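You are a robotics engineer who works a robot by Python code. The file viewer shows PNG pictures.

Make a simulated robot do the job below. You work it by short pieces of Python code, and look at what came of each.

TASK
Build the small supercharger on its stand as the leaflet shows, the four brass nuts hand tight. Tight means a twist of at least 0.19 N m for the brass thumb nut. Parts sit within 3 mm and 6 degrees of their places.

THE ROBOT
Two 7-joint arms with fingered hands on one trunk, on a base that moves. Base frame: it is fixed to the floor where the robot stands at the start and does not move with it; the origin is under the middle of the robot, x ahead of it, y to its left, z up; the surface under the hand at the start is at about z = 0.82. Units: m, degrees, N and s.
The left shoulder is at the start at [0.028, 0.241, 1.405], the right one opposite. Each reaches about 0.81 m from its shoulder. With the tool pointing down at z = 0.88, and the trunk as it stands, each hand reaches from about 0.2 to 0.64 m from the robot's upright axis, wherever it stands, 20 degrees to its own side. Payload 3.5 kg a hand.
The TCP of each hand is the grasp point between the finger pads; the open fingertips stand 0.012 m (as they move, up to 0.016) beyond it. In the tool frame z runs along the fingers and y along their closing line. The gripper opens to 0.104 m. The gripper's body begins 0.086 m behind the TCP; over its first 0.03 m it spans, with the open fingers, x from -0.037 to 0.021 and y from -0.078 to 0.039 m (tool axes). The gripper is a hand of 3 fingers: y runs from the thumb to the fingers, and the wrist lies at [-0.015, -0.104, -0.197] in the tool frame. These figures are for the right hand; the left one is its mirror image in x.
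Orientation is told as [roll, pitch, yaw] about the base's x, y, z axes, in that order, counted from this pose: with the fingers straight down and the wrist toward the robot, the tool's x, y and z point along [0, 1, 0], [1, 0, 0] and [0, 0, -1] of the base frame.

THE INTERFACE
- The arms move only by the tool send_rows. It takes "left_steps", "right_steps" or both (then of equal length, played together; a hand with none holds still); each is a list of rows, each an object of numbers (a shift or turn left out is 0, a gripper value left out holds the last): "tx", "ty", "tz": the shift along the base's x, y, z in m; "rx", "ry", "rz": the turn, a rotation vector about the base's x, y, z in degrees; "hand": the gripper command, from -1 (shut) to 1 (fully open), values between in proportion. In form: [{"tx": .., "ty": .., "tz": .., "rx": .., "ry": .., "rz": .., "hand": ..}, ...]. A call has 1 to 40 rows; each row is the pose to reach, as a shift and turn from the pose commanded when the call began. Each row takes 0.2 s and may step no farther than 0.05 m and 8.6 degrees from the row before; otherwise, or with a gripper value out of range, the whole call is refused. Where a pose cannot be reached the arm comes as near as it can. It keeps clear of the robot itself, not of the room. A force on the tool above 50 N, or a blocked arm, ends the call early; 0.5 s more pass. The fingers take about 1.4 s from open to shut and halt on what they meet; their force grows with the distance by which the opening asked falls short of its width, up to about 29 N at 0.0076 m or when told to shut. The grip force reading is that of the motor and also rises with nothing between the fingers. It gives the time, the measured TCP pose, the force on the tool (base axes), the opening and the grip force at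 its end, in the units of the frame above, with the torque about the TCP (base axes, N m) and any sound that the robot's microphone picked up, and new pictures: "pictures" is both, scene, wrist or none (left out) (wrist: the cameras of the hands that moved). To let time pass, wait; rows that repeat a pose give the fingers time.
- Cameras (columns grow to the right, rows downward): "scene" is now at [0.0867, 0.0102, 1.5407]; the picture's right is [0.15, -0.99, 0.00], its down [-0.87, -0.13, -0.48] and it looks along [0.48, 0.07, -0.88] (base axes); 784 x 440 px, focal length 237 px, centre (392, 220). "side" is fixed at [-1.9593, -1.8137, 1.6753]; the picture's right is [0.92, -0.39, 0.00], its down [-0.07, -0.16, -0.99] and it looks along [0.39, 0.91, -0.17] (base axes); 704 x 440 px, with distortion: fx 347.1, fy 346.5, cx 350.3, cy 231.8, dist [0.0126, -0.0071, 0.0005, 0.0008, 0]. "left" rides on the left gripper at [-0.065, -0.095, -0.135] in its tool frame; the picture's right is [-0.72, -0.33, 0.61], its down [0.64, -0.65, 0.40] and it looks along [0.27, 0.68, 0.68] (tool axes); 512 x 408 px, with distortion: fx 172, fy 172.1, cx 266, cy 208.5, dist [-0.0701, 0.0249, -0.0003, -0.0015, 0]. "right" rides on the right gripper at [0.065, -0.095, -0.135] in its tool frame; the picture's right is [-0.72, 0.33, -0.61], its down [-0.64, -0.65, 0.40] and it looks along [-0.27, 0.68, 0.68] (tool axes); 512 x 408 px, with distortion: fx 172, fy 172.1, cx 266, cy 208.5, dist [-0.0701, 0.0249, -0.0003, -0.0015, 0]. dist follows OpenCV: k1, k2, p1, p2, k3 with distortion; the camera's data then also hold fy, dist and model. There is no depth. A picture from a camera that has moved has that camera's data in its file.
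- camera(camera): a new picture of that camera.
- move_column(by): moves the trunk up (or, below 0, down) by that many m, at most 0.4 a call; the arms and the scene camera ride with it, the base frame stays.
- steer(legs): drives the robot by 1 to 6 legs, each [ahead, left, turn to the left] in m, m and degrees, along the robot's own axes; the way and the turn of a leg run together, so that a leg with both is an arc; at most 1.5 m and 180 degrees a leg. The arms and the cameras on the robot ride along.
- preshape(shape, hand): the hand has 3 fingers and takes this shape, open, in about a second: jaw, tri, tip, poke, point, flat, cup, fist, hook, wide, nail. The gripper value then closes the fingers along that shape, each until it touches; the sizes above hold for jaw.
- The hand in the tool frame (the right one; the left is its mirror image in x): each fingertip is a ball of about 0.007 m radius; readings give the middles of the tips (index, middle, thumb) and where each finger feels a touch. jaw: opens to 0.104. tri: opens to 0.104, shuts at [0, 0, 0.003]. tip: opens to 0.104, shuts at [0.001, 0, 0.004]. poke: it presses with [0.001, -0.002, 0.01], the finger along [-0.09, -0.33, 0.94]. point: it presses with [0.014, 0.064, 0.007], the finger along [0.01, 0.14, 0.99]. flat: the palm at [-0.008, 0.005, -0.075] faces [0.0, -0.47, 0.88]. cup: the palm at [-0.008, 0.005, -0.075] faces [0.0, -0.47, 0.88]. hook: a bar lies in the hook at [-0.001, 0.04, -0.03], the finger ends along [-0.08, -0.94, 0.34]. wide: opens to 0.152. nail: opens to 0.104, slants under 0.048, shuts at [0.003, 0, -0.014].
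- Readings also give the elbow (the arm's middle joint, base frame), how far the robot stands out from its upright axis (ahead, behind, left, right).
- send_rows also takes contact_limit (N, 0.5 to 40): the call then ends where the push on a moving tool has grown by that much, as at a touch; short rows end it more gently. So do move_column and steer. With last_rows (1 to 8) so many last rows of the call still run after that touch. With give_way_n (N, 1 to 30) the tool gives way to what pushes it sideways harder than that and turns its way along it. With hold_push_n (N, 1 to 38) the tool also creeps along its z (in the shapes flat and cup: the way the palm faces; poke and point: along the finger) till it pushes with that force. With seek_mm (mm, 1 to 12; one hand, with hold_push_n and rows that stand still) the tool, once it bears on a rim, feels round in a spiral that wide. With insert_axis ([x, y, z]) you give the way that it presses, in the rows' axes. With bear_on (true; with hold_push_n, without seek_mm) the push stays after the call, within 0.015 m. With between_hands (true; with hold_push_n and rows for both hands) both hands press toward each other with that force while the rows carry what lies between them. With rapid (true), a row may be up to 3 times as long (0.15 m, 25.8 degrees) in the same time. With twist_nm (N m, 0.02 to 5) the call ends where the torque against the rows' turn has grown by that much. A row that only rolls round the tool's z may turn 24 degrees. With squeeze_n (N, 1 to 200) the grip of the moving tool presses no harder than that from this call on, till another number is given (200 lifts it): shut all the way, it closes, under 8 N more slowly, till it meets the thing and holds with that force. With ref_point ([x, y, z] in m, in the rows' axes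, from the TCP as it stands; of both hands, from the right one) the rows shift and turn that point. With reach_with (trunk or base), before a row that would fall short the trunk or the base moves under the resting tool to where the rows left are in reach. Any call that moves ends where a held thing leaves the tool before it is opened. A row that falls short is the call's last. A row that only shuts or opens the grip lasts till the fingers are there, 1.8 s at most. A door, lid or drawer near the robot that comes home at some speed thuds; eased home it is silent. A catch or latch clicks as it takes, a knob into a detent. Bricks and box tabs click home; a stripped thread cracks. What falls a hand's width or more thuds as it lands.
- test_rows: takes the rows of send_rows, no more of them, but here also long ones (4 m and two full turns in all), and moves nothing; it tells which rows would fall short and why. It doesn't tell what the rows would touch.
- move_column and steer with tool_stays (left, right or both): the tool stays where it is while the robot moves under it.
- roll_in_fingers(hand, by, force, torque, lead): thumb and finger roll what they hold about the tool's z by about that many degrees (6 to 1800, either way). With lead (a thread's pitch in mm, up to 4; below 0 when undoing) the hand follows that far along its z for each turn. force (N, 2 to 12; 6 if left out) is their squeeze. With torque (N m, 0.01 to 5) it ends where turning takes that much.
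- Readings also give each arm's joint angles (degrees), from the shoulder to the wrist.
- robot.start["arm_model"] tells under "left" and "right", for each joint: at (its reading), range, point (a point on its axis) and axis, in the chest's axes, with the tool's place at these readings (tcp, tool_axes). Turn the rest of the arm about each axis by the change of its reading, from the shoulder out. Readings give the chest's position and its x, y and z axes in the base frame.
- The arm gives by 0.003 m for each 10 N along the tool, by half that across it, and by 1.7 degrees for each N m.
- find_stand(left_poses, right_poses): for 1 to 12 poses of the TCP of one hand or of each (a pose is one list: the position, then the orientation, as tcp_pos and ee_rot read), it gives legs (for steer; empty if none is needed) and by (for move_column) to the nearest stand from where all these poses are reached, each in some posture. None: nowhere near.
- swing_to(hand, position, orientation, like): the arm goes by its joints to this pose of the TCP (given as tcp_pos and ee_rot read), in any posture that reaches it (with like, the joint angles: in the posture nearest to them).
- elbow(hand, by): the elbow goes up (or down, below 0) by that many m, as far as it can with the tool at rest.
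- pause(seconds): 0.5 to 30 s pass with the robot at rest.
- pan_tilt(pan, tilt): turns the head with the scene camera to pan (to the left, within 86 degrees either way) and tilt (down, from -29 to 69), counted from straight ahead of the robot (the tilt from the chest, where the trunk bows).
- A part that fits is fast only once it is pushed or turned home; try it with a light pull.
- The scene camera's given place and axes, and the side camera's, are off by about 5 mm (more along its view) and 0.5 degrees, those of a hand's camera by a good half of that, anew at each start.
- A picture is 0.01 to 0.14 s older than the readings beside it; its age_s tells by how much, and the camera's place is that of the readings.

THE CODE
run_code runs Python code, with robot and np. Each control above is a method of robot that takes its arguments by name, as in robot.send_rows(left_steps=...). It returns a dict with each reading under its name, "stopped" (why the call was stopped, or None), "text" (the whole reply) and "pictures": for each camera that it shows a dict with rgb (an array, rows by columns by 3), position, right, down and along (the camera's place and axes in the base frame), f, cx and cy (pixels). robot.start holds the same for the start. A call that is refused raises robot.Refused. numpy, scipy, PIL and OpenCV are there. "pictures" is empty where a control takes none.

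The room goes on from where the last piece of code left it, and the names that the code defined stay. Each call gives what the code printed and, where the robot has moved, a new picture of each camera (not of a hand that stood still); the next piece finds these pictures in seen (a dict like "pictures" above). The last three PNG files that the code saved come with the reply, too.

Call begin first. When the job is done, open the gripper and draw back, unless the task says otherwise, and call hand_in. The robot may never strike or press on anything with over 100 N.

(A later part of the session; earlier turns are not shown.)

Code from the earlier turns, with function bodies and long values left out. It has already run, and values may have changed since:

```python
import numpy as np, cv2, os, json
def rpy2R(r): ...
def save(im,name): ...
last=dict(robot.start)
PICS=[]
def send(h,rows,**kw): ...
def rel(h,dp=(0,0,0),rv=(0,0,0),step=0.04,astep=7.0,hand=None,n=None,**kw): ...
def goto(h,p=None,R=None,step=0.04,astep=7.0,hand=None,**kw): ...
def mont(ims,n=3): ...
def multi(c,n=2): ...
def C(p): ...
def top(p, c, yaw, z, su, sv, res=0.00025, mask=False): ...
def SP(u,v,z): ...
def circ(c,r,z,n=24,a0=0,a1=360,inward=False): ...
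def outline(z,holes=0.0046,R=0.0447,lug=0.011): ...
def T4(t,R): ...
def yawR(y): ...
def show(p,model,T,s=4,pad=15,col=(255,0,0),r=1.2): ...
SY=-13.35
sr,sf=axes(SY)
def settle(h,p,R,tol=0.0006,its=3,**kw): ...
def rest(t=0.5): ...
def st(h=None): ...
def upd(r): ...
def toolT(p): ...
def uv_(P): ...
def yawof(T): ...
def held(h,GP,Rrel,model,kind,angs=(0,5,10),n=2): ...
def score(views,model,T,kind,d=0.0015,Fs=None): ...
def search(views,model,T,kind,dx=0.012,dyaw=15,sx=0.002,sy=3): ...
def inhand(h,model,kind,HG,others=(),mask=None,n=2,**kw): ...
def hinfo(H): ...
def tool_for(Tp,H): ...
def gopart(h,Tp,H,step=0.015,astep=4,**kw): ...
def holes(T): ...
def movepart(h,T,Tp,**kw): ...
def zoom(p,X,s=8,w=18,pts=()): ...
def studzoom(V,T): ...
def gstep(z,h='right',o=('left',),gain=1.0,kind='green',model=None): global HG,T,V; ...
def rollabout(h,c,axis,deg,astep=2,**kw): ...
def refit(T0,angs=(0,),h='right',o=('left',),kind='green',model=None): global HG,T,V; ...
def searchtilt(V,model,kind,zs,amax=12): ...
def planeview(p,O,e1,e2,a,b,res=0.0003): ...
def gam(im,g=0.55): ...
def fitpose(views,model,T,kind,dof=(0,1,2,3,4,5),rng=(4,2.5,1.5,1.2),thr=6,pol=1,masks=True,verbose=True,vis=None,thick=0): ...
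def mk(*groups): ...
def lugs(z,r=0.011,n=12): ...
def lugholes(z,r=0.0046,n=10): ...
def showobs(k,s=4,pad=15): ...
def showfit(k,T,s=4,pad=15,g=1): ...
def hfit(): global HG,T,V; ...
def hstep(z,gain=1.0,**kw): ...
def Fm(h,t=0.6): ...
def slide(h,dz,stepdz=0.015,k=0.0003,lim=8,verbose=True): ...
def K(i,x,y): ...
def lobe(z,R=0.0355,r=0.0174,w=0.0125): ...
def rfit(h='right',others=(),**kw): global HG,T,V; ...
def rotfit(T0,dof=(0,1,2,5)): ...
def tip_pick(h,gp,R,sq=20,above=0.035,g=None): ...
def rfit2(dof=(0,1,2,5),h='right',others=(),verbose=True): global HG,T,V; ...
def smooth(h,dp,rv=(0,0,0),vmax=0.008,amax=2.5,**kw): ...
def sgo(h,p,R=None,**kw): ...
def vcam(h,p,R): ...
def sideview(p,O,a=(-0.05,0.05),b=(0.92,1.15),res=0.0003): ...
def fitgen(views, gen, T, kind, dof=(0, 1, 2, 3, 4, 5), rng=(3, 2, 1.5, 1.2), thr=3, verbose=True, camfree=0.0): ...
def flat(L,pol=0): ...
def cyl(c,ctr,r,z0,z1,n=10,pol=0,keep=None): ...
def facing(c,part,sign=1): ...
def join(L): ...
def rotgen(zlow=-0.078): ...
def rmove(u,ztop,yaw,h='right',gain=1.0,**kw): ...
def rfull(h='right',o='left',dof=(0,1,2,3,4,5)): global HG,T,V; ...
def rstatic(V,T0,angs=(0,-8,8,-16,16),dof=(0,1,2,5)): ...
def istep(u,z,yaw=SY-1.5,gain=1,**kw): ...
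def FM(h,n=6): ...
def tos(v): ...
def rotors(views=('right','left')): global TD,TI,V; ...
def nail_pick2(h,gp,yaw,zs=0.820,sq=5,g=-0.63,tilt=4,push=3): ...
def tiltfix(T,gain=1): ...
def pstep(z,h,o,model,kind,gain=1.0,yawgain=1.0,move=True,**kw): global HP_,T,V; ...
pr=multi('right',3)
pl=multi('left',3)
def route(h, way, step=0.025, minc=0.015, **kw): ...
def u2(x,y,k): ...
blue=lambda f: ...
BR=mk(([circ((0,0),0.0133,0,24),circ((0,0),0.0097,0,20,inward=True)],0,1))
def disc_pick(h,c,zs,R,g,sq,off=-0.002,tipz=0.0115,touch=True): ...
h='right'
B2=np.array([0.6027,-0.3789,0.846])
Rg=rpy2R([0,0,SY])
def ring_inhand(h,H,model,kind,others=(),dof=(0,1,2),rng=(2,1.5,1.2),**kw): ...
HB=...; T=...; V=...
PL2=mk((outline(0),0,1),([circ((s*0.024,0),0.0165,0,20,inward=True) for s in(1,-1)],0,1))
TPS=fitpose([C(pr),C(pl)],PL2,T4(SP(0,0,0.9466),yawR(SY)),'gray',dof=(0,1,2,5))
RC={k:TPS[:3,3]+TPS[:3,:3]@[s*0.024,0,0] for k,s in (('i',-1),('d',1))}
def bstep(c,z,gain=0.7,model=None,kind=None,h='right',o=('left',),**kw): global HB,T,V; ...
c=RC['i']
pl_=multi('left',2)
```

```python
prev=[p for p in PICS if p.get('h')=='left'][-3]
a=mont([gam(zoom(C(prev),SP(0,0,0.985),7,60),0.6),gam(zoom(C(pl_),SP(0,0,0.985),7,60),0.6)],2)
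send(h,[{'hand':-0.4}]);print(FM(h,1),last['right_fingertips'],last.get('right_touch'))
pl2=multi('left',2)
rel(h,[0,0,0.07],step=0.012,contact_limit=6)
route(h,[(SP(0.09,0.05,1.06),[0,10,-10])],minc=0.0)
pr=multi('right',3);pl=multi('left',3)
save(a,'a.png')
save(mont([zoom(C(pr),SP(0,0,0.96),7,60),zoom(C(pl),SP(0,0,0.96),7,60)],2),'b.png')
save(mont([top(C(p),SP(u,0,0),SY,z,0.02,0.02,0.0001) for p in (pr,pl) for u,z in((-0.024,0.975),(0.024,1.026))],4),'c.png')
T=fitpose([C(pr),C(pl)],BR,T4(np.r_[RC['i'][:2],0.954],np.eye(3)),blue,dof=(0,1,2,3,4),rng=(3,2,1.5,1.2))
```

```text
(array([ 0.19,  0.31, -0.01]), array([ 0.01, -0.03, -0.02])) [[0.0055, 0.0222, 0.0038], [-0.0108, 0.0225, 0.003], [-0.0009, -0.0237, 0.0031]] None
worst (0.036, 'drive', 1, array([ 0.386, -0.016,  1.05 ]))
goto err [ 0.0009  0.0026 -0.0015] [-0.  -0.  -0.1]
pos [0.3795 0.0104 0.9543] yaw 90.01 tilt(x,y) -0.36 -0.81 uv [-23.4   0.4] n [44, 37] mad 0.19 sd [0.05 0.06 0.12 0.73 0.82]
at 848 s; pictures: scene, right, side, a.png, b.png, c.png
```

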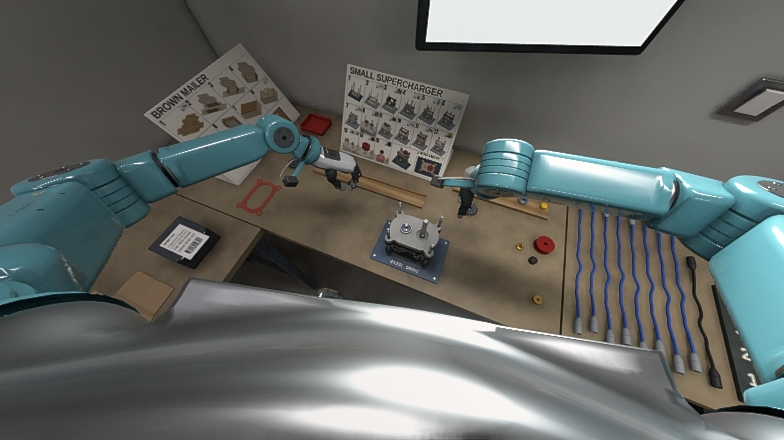

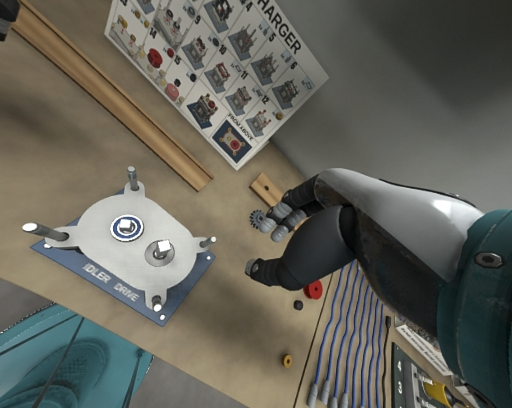

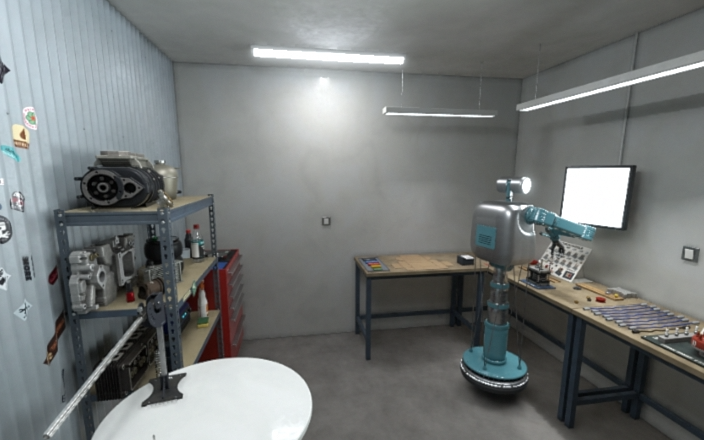

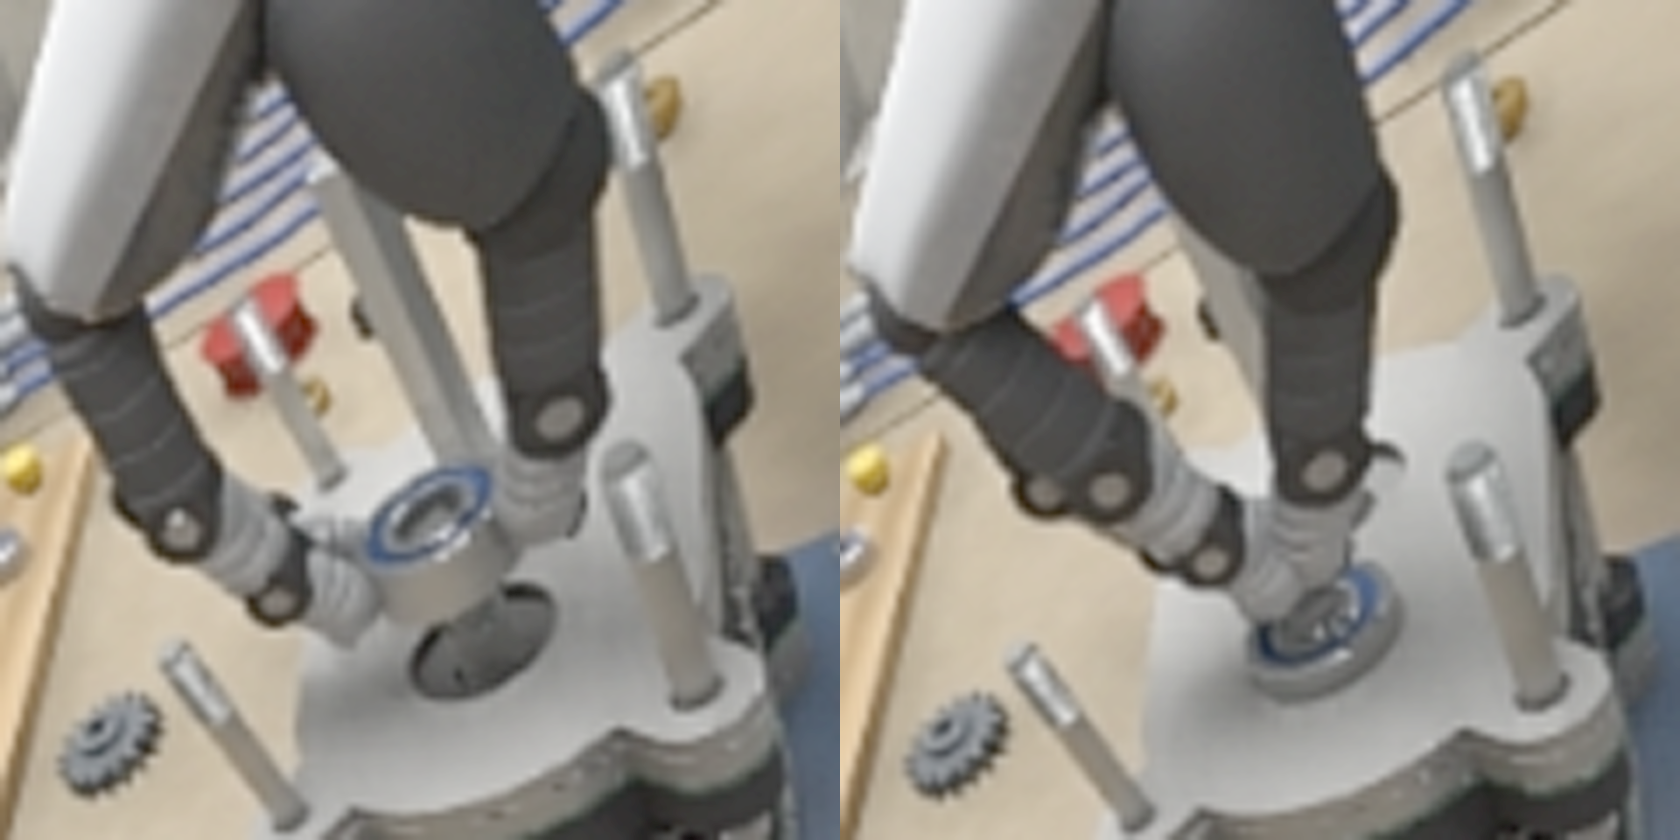

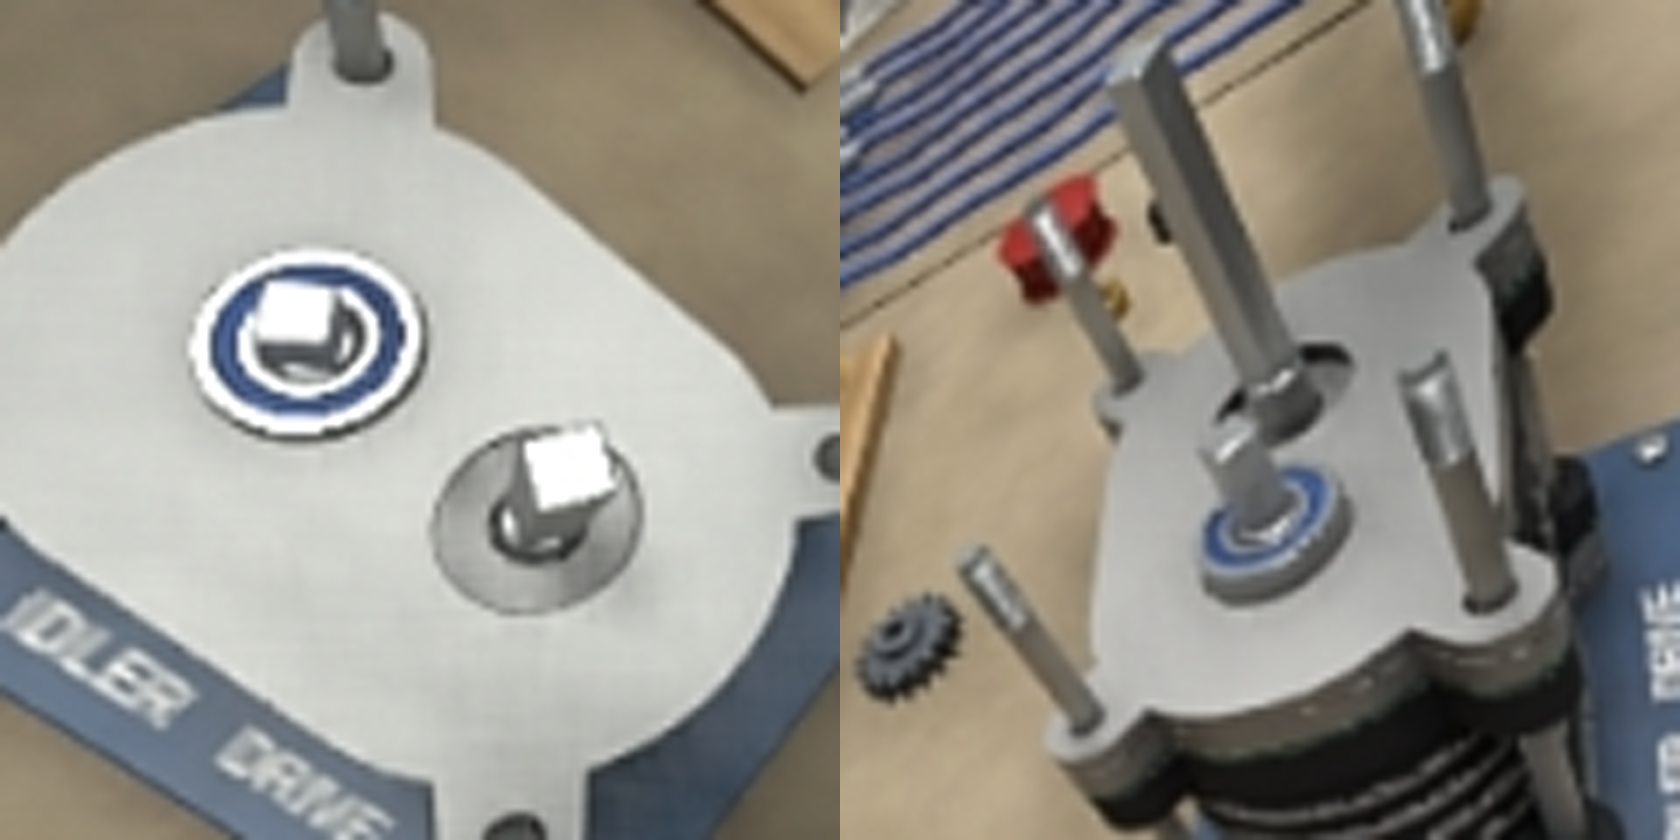

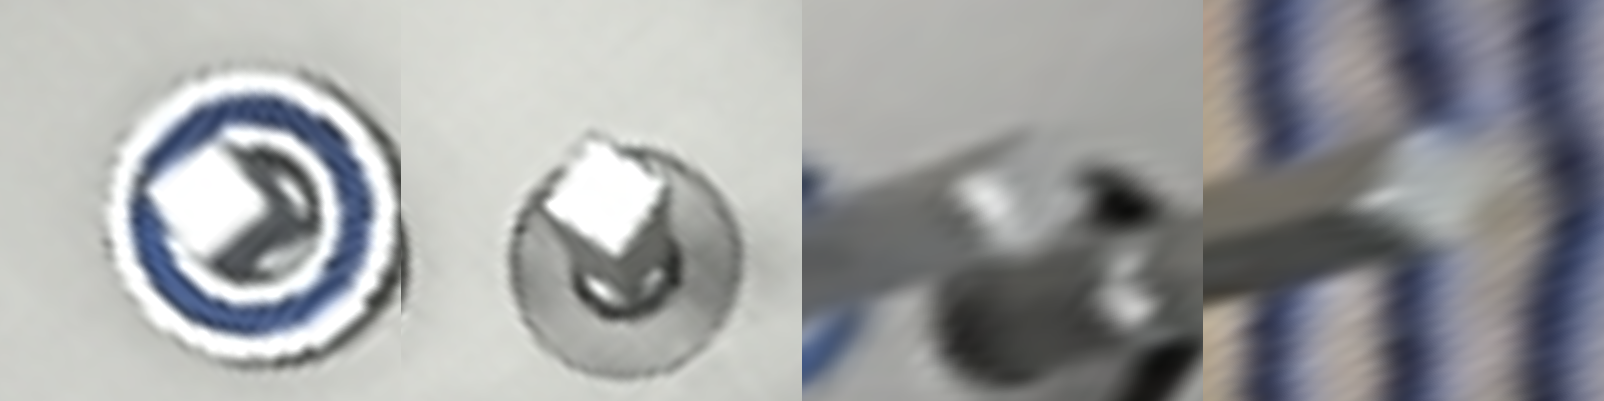

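```python
route(h,[(SP(0.22,0.18,1.0),Rg)])
upd(robot.move_column(by=-0.14,tool_stays='both'));st(h)
route(h,[(B2+[-0.01,0,0.06],Rg)])
p0=disc_pick(h,B2,0.8346,Rg,-0.08,8,off=0.0005)
if p0 is not None:
    rel(h,[0,0,0.015],step=0.005);st(h)
    HB,T,V=ring_inhand(h,T4([-0.001,-0.0015,-0.0015],Rg.T@yawR(SY)),BR,blue);print(hinfo(HB))
    save(mont([zoom(C(p0),B2,8,50),show(V[0],BR,T,s=10,pad=25)],2),'a.png')
```

```text
worst (0.079, 'studs', 1, array([ 0.417, -0.14 ,  1.051]))
right [0.4992, -0.2644, 1.0002] [0.1, -0.2, -13.5] F [-0.6, 0.4, 0.3] Fm None M [-0.01, 0.01, 0.0] w 0.0315 g 0.0 touch None q [81, 59, -83, 119, 45, -79, 78] stop None
worst (0.131, 'wall', 2, array([ 0.593, -0.379,  0.906]))
settle [ 0.0003  0.0012 -0.0009]
touch [ 0.26 -0.42  2.12] [ 0.603  -0.3813  0.8466]
right [0.6025, -0.381, 0.8467] [-0.4, 0.1, -13.4] F [-1.2, 0.3, 2.8] Fm [-1.06, 0.1, 3.07] M [0.02, 0.07, 0.02] w 0.0333 g 1.2 touch [None, [-0.0072, 0.0142, 0.0069], [0.0029, -0.0234, 0.0094]] q [69, 49, -87, 71, 46, -43, 56] stop None
[[0.0056, 0.031, 0.0037], [-0.0109, 0.0171, 0.0037], [0.0002, -0.023, 0.0028]]
right [0.6025, -0.3807, 0.8594] [-0.4, 0.0, -13.4] F [0.1, -1.0, -0.2] Fm None M [0.01, -0.01, 0.0] w 0.0238 g 0.1 touch None q [70, 50, -86, 73, 46, -45, 56] stop None
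pos [ 0.5902 -0.3721  0.8785] yaw -13.37 tilt(x,y) 0.06 0.38 uv [300.1 293.7] n [9] mad 0.24 sd [1.02 1.04 1.62]
inhand t [  5.3 -14.3 -19. ] rot [0. 0. 0.]
at 866 s; pictures: scene, right, side, a.png
```

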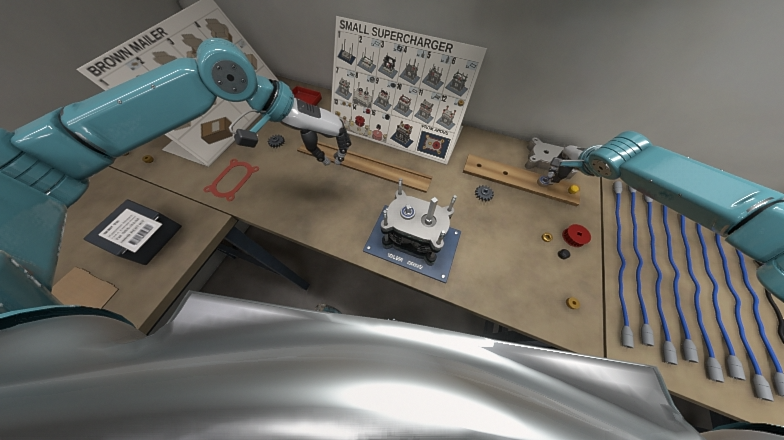

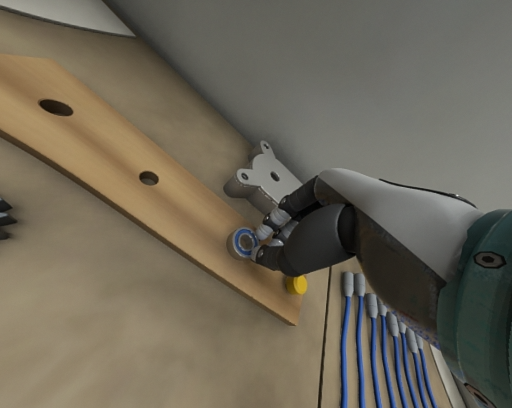

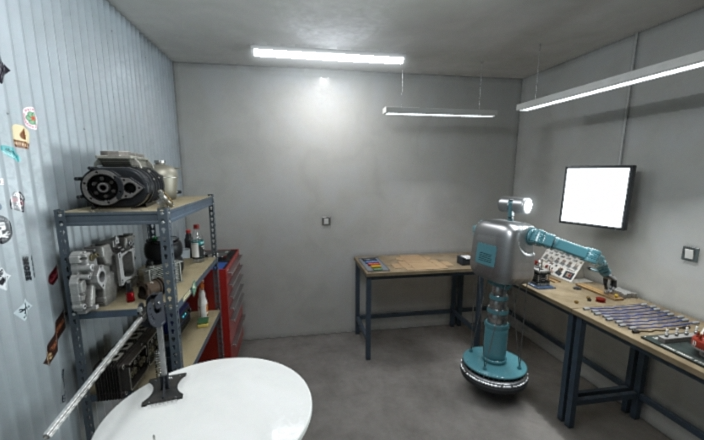

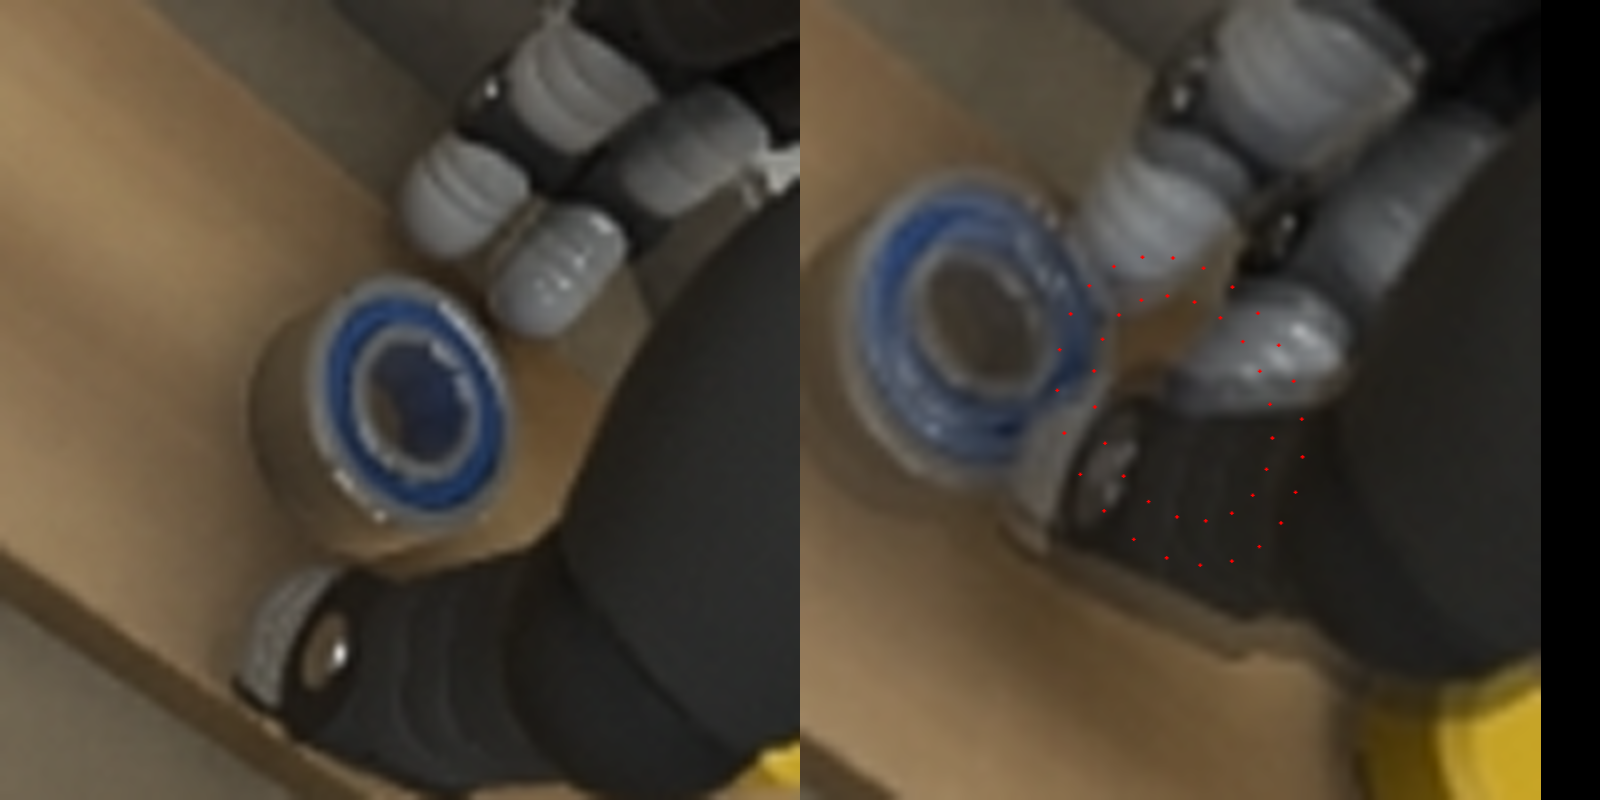

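```python
def closeg(h,sq,n=6):
    send(h,[{'hand':-1}]*3,squeeze_n=sq)
    for i in range(n):
        if last[h+'_finger_force']>0.6*sq: break
        send(h,[{'hand':-1}]*3)
    st(h);print(last[h+'_fingertips'])
    t=last.get(h+'_touch');return last[h+'_finger_force']>0.6*sq and t is not None
def disc_pick(h,c,zs,R,g,sq,off=-0.001,tipz=0.0115,touch=True,up=0.0012):
    R=np.array(R,float);R=rpy2R(R) if R.shape==(3,) else R
    sx=1 if h=='right' else -1
    tg=np.r_[c[:2],zs+tipz]-R[:,0]*off*sx
    send(h,[{'hand':g}])
    goto(h,tg+[0,0,0.035],R,step=0.025);settle(h,tg+[0,0,0.02],R,tol=0.001,its=2,step=0.01)
    rel(h,[0,0,-0.016],step=0.005,contact_limit=4)
    if last['stopped']: st(h);return None
    e=settle(h,tg+[0,0,0.0015],R,its=4);print('settle',e[0])
    for i in range(4):
        F=Fm(h,0.5)
        if F[2]<0.7 and not last.get(h+'_touch'): break
        rel(h,[0,0,0.001]);print('raised',F)
    p=multi(h,2)
    ok=closeg(h,sq)
    return p if ok else None
send(h,[{'hand':-0.08}]);goto(h,B2+[0,-0.04,0.045],Rg,step=0.015);pa=multi(h,2)
goto(h,B2+[0.0,0.0,0.045],Rg,step=0.015);pb=multi(h,2);pb['mask']=pa['mask']=np.zeros((408,512),np.uint8)
T=search([C(pa)],BR,T4(B2-0.006*sr,np.eye(3)),blue,dx=0.012,dyaw=0,sx=0.001)
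T=fitpose([C(pa),C(pb)],BR,T,blue,dof=(0,1,2),rng=(2,1.5,1.2))
T=fitpose([C(pa),C(pb)],BR,T4(np.r_[T[:2,3],0.8475],np.eye(3)),blue,dof=(0,1),rng=(2,1.5,1.2))
save(mont([show(C(p),BR,T,s=10,pad=25) for p in (pa,pb)],2),'a.png')
```

```text
pos [ 0.6071 -0.3665  0.8465] yaw 90.00 tilt(x,y) 0.00 0.00 uv [290.7 308.8] n [44, 44] mad 0.16 sd [0.12 0.08 0.25]
pos [ 0.6066 -0.3662  0.8475] yaw 90.00 tilt(x,y) 0.00 0.00 uv [290.6 308.3] n [44, 44] mad 0.23 sd [0.07 0.06]
at 869 s; pictures: scene, right, side, a.png
```

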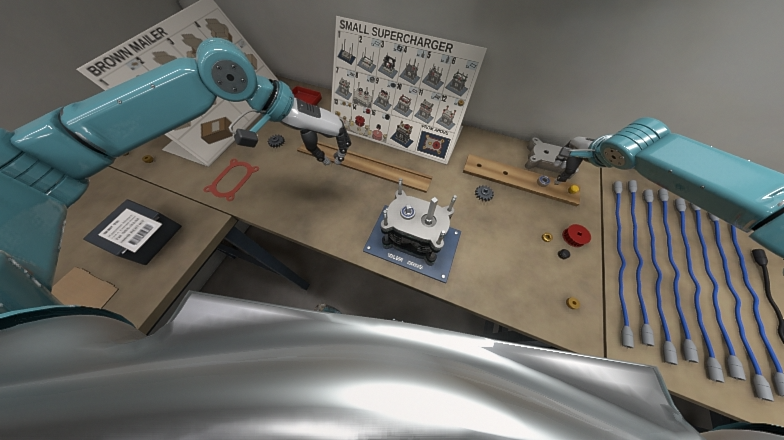

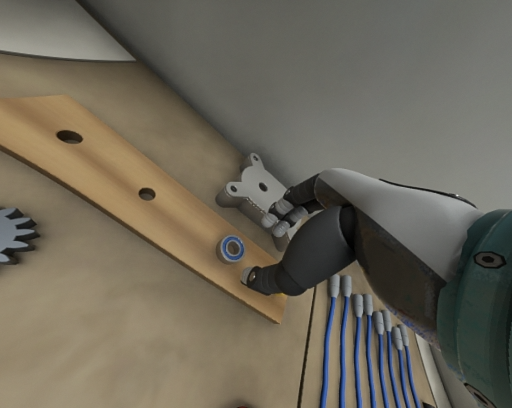

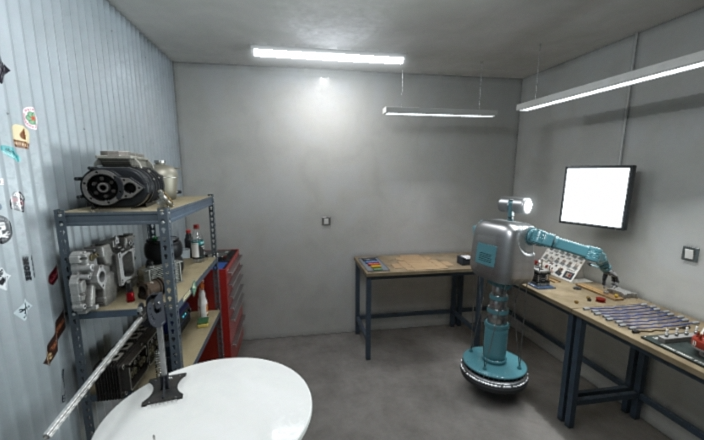

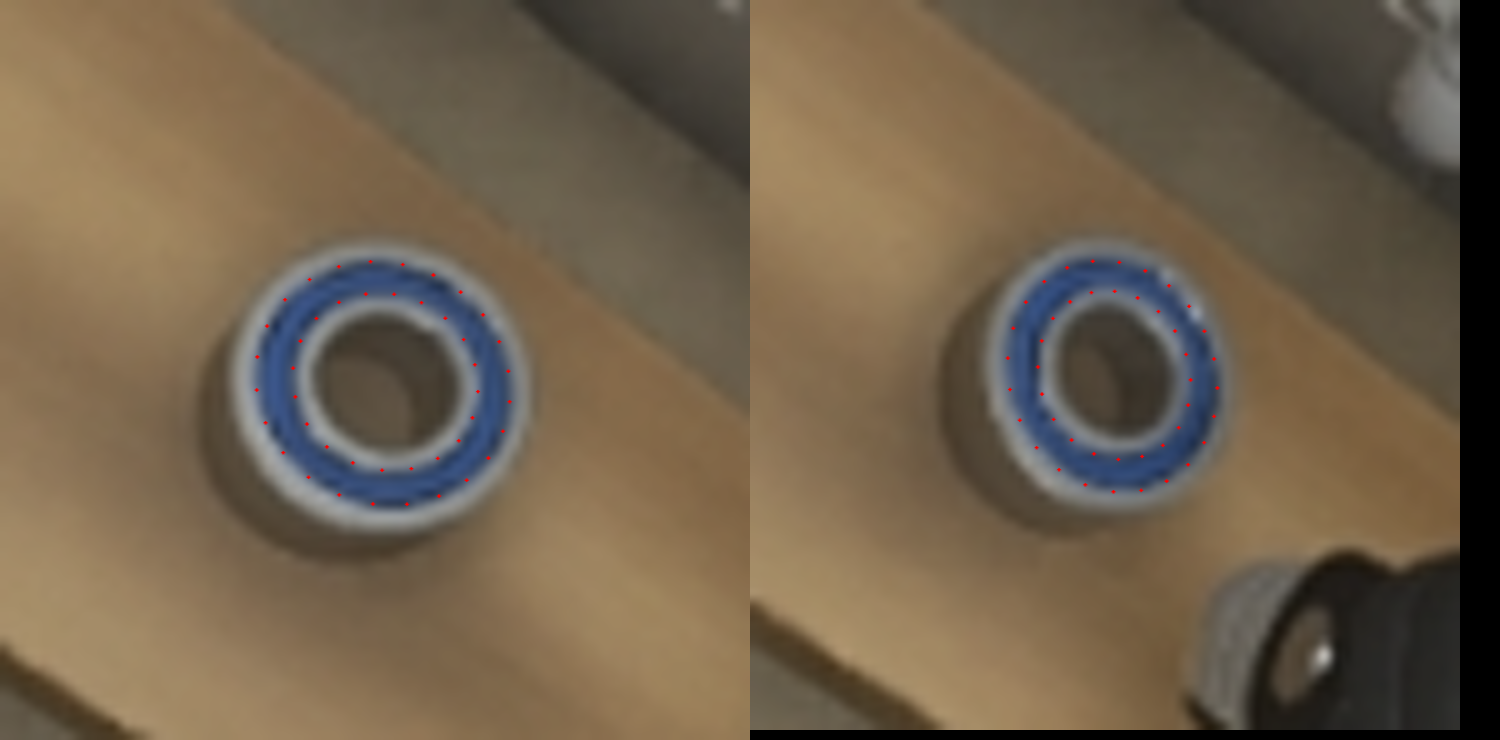

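```python
B2=np.array([0.607,-0.3664,0.847])
p0=disc_pick(h,B2,0.834,Rg,-0.15,10,off=-0.0005)
if p0 is not None:
    rel(h,[0,0,0.015],step=0.005);st(h)
    HB,T,V=ring_inhand(h,T4([-0.001,-0.0015,0],Rg.T@yawR(SY)),BR,blue,rng=(3,2,1.5,1.2));print(hinfo(HB))
    save(mont([zoom(C(p0),B2,8,50),show(V[0],BR,T,s=10,pad=25)],2),'a.png')
```

```text
settle [0.0013 0.0005 0.0003]
right [0.6051, -0.3653, 0.8461] [0.0, -0.1, -13.3] F [0.5, -0.6, -0.2] Fm [0.04, -0.01, 0.23] M [0.01, 0.0, -0.02] w 0.0245 g 10.0 touch [[0.0048, 0.0152, 0.0051], [-0.0075, 0.0134, 0.0046], [-0.0006, -0.0146, 0.0034]] q [68, 47, -86, 71, 44, -44, 58] stop None
[[0.0064, 0.0188, 0.0041], [-0.0108, 0.0177, 0.0042], [0.0003, -0.0204, 0.0028]]
right [0.6073, -0.3657, 0.8598] [0.0, 0.0, -13.3] F [-0.1, -0.8, -0.2] Fm None M [0.03, 0.01, 0.0] w 0.0243 g 9.8 touch [[0.0037, 0.0133, 0.0036], [-0.007, 0.014, 0.0047], [0.0004, -0.0164, 0.0031]] q [71, 48, -87, 73, 46, -45, 58] stop None
pos [ 0.6071 -0.3671  0.8603] yaw -13.34 tilt(x,y) 0.00 -0.03 uv [291.3 309. ] n [43] mad 0.16 sd [0.26 0.29 0.43]
inhand t [-1.5  0.3 -0.3] rot [0. 0. 0.]
at 878 s; pictures: scene, right, side, a.png
```

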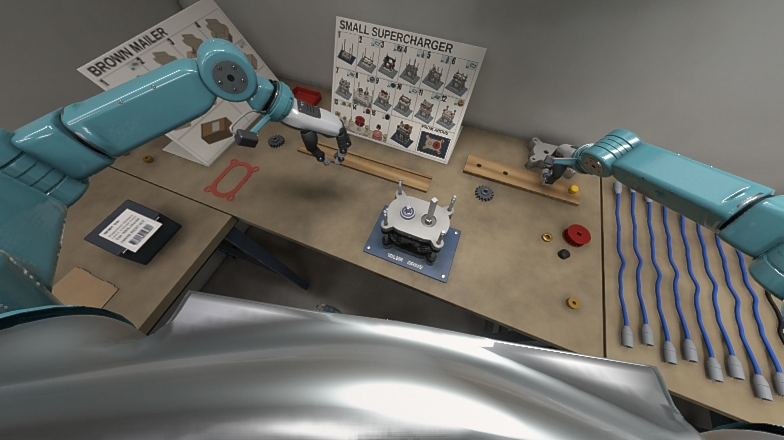

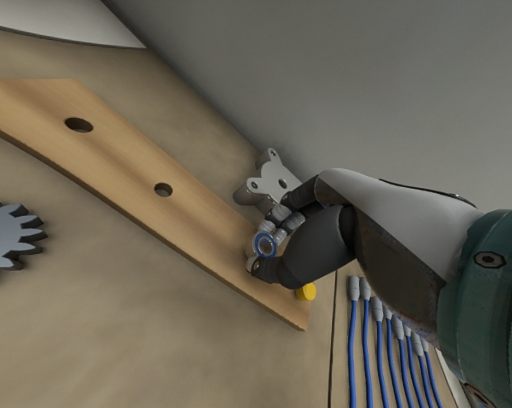

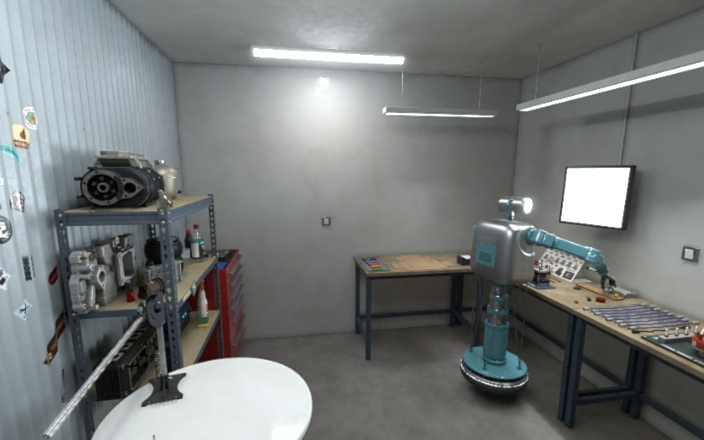

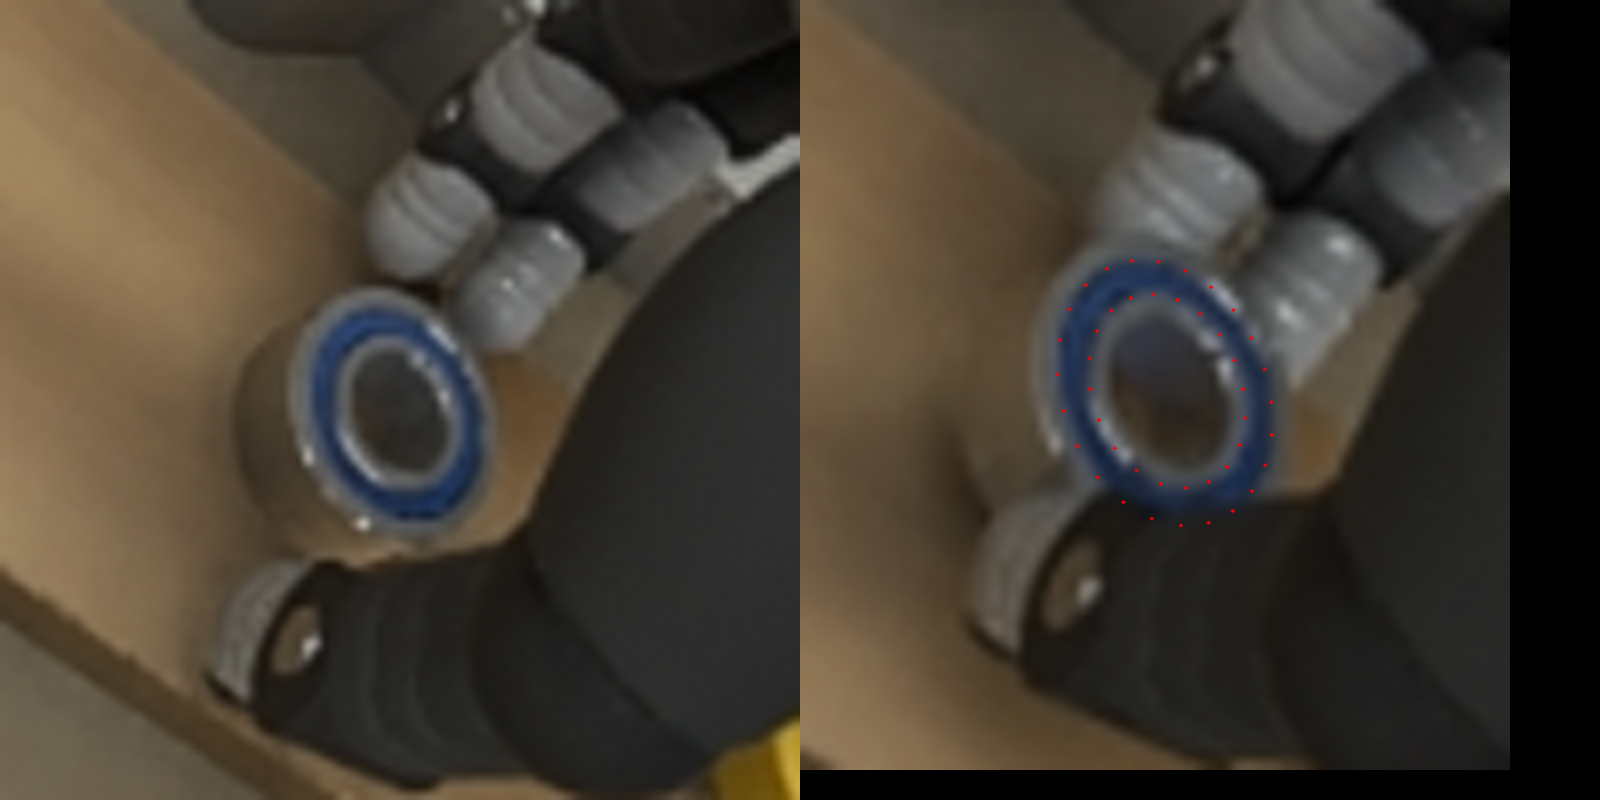

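```python
sgo(h,SP(0.22,0.2,0.98),Rg,vmax=0.02)
upd(robot.move_column(by=0.14,tool_stays='both'));st(h)
c=SP(0.0243,0.0003,0)
if route(h,[(SP(0.12,0.1,1.052),Rg),(SP(0.0228,0.0,1.052),Rg)],step=0.02):
    HB,T,V=ring_inhand(h,HB,BR,blue,others=('left',),rng=(3,2,1.5,1.2));print(hinfo(HB))
    bstep(c,1.045,0.9);bstep(c,1.043,0.6)
    save(mont([show(v,BR,T,s=10,pad=25) for v in V],2),'a.png');st(h)
```

```text
right [0.5157, -0.2721, 0.9804] [-0.1, 0.2, -13.8] F [-0.1, 0.4, -0.7] Fm None M [-0.01, -0.04, 0.02] w 0.0234 g 10.2 touch [[0.0039, 0.0153, 0.0043], [-0.0083, 0.0132, 0.0041], [-0.0002, -0.0159, 0.0028]] q [63, 48, -91, 94, 29, -59, 82] stop None
worst (0.036, 'drive', 0, array([ 0.368, -0.035,  1.052]))
goto err [-0.0002 -0.0024 -0.0023] [-0.  -0.1  0.1]
goto err [-0.0014  0.0017  0.0031] [ 0.1  0.2 -0.3]
pos [ 0.3699 -0.0378  1.0503] yaw -13.05 tilt(x,y) -0.18 0.04 uv [25.6  2.2] n [42, 28] mad 0.23 sd [0.1  0.12 0.14]
inhand t [-1.  -0.3 -1.1] rot [-0.  0.  0.]
off [ 0.8 -1.2] z 1.046 inhand t [-1.3 -0.  -0.6] rot [-0.  0.  0.] [-1.1, 0.0, -0.3]
off [0.5 0.1] z 1.0429 inhand t [-0.8 -0.3 -0.7] rot [0. 0. 0.] [0.4, 0.2, -0.9]
right [0.3679, -0.0359, 1.0423] [-0.1, -0.1, -13.0] F [0.4, 0.2, -0.9] Fm None M [-0.01, 0.01, 0.01] w 0.022 g 10.0 touch [[0.0038, 0.0147, 0.0047], [-0.0075, 0.0147, 0.0036], [-0.0002, -0.0158, 0.0031]] q [62, 18, -93, 118, 24, -105, 107] stop None
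at 889 s; pictures: scene, right, side, a.png
```

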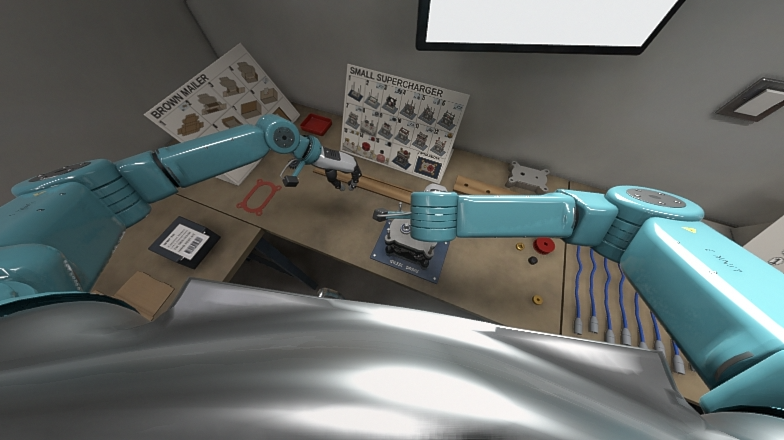

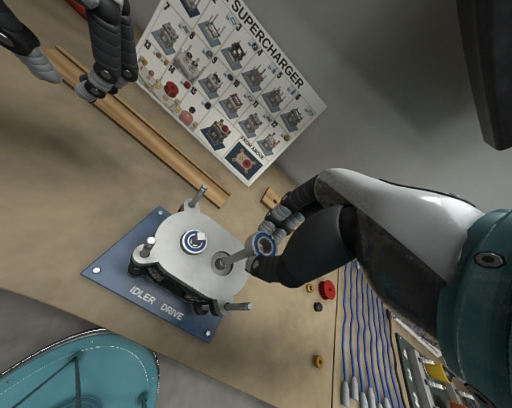

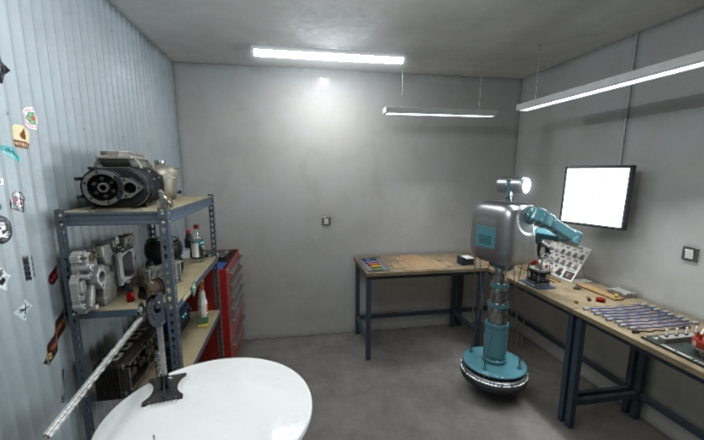

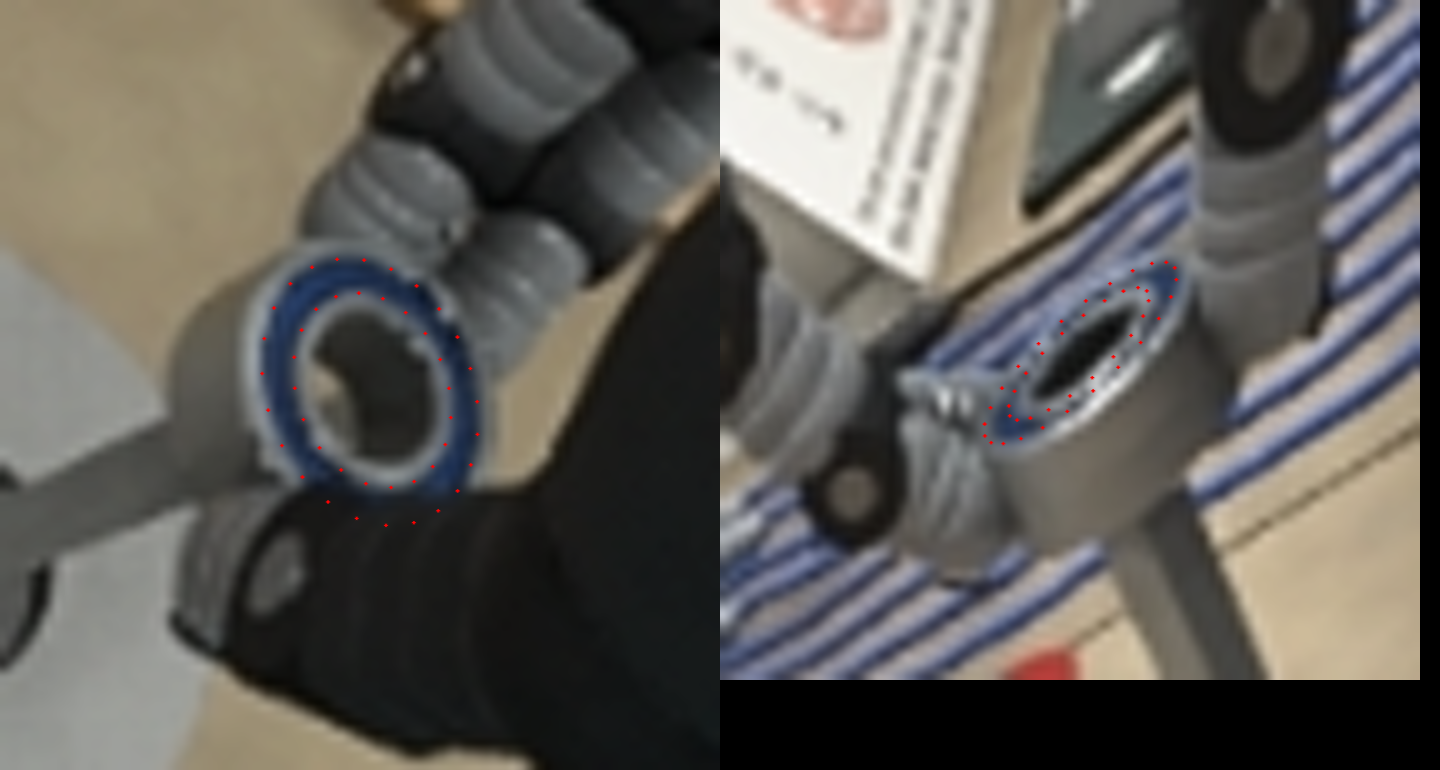

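```python
for z in (1.032,1.02,1.005,0.99,0.977,0.966):
    d=np.r_[0.5*(c[:2]-T[:2,3]),z-T[2,3]];rel(h,d,step=0.004,contact_limit=3)
    if last['stopped']: break
    HB,T,V=ring_inhand(h,HB,BR,blue,others=('left',),verbose=False);print('off',((uv_(T[:3,3])-uv_(c))[:2]*1000).round(1),'z',T[2,3].round(4),hinfo(HB),last[h+'_wrist_force'],last[h+'_width'])
st(h)
send(h,[{'hand':-0.15}]);rest(0.5);st(h)
pr=multi('right',2);pl=multi('left',2)
save(mont([zoom(C(pr),SP(0.024,0,0.965),8,50),zoom(C(pl),SP(0.024,0,0.98),8,50)],2),'a.png')
```

```text
off [-0.2 -0.7] z 1.0311 inhand t [-0.5 -0.5 -1.2] rot [ 0. -0.  0.] [0.0, -0.5, 0.0] 0.022
off [1.4 0.9] z 1.02 inhand t [-1.2  0.3 -0.5] rot [0. 0. 0.] [-0.5, 0.4, -0.6] 0.0229
off [-0.1 -0.2] z 1.0058 inhand t [-1.2  0.3 -0.4] rot [0. 0. 0.] [-0.2, -0.6, -0.7] 0.0229
off [-0.2 -0.2] z 0.9892 inhand t [-1.  -0.1 -0.9] rot [0. 0. 0.] [-0.4, -0.2, 0.2] 0.0229
off [-0.6 -0.2] z 0.9766 inhand t [-0.8 -0.3 -1.2] rot [0. 0. 0.] [0.8, 0.6, -0.1] 0.0229
off [ 0.7 -0.4] z 0.9676 inhand t [-0.9 -0.2 -1.4] rot [0. 0. 0.] [0.1, -0.1, 0.9] 0.0232
right [0.3685, -0.0362, 0.9666] [-0.1, -0.2, -13.0] F [0.1, -0.1, 0.9] Fm None M [0.02, -0.02, 0.02] w 0.0232 g 10.4 touch [[0.0039, 0.0149, 0.004], [-0.0082, 0.014, 0.0041], [0.0006, -0.0155, 0.0037]] q [56, 17, -99, 108, 16, -96, 109] stop None
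right [0.368, -0.0363, 0.9665] [-0.1, -0.1, -13.0] F [-0.1, 0.1, 0.2] Fm [-0.04, 0.0, -0.18] M [0.02, 0.01, 0.02] w 0.0421 g 0.0 touch None q [56, 17, -99, 108, 16, -96, 109] stop None
at 898 s; pictures: scene, right, side, a.png
```

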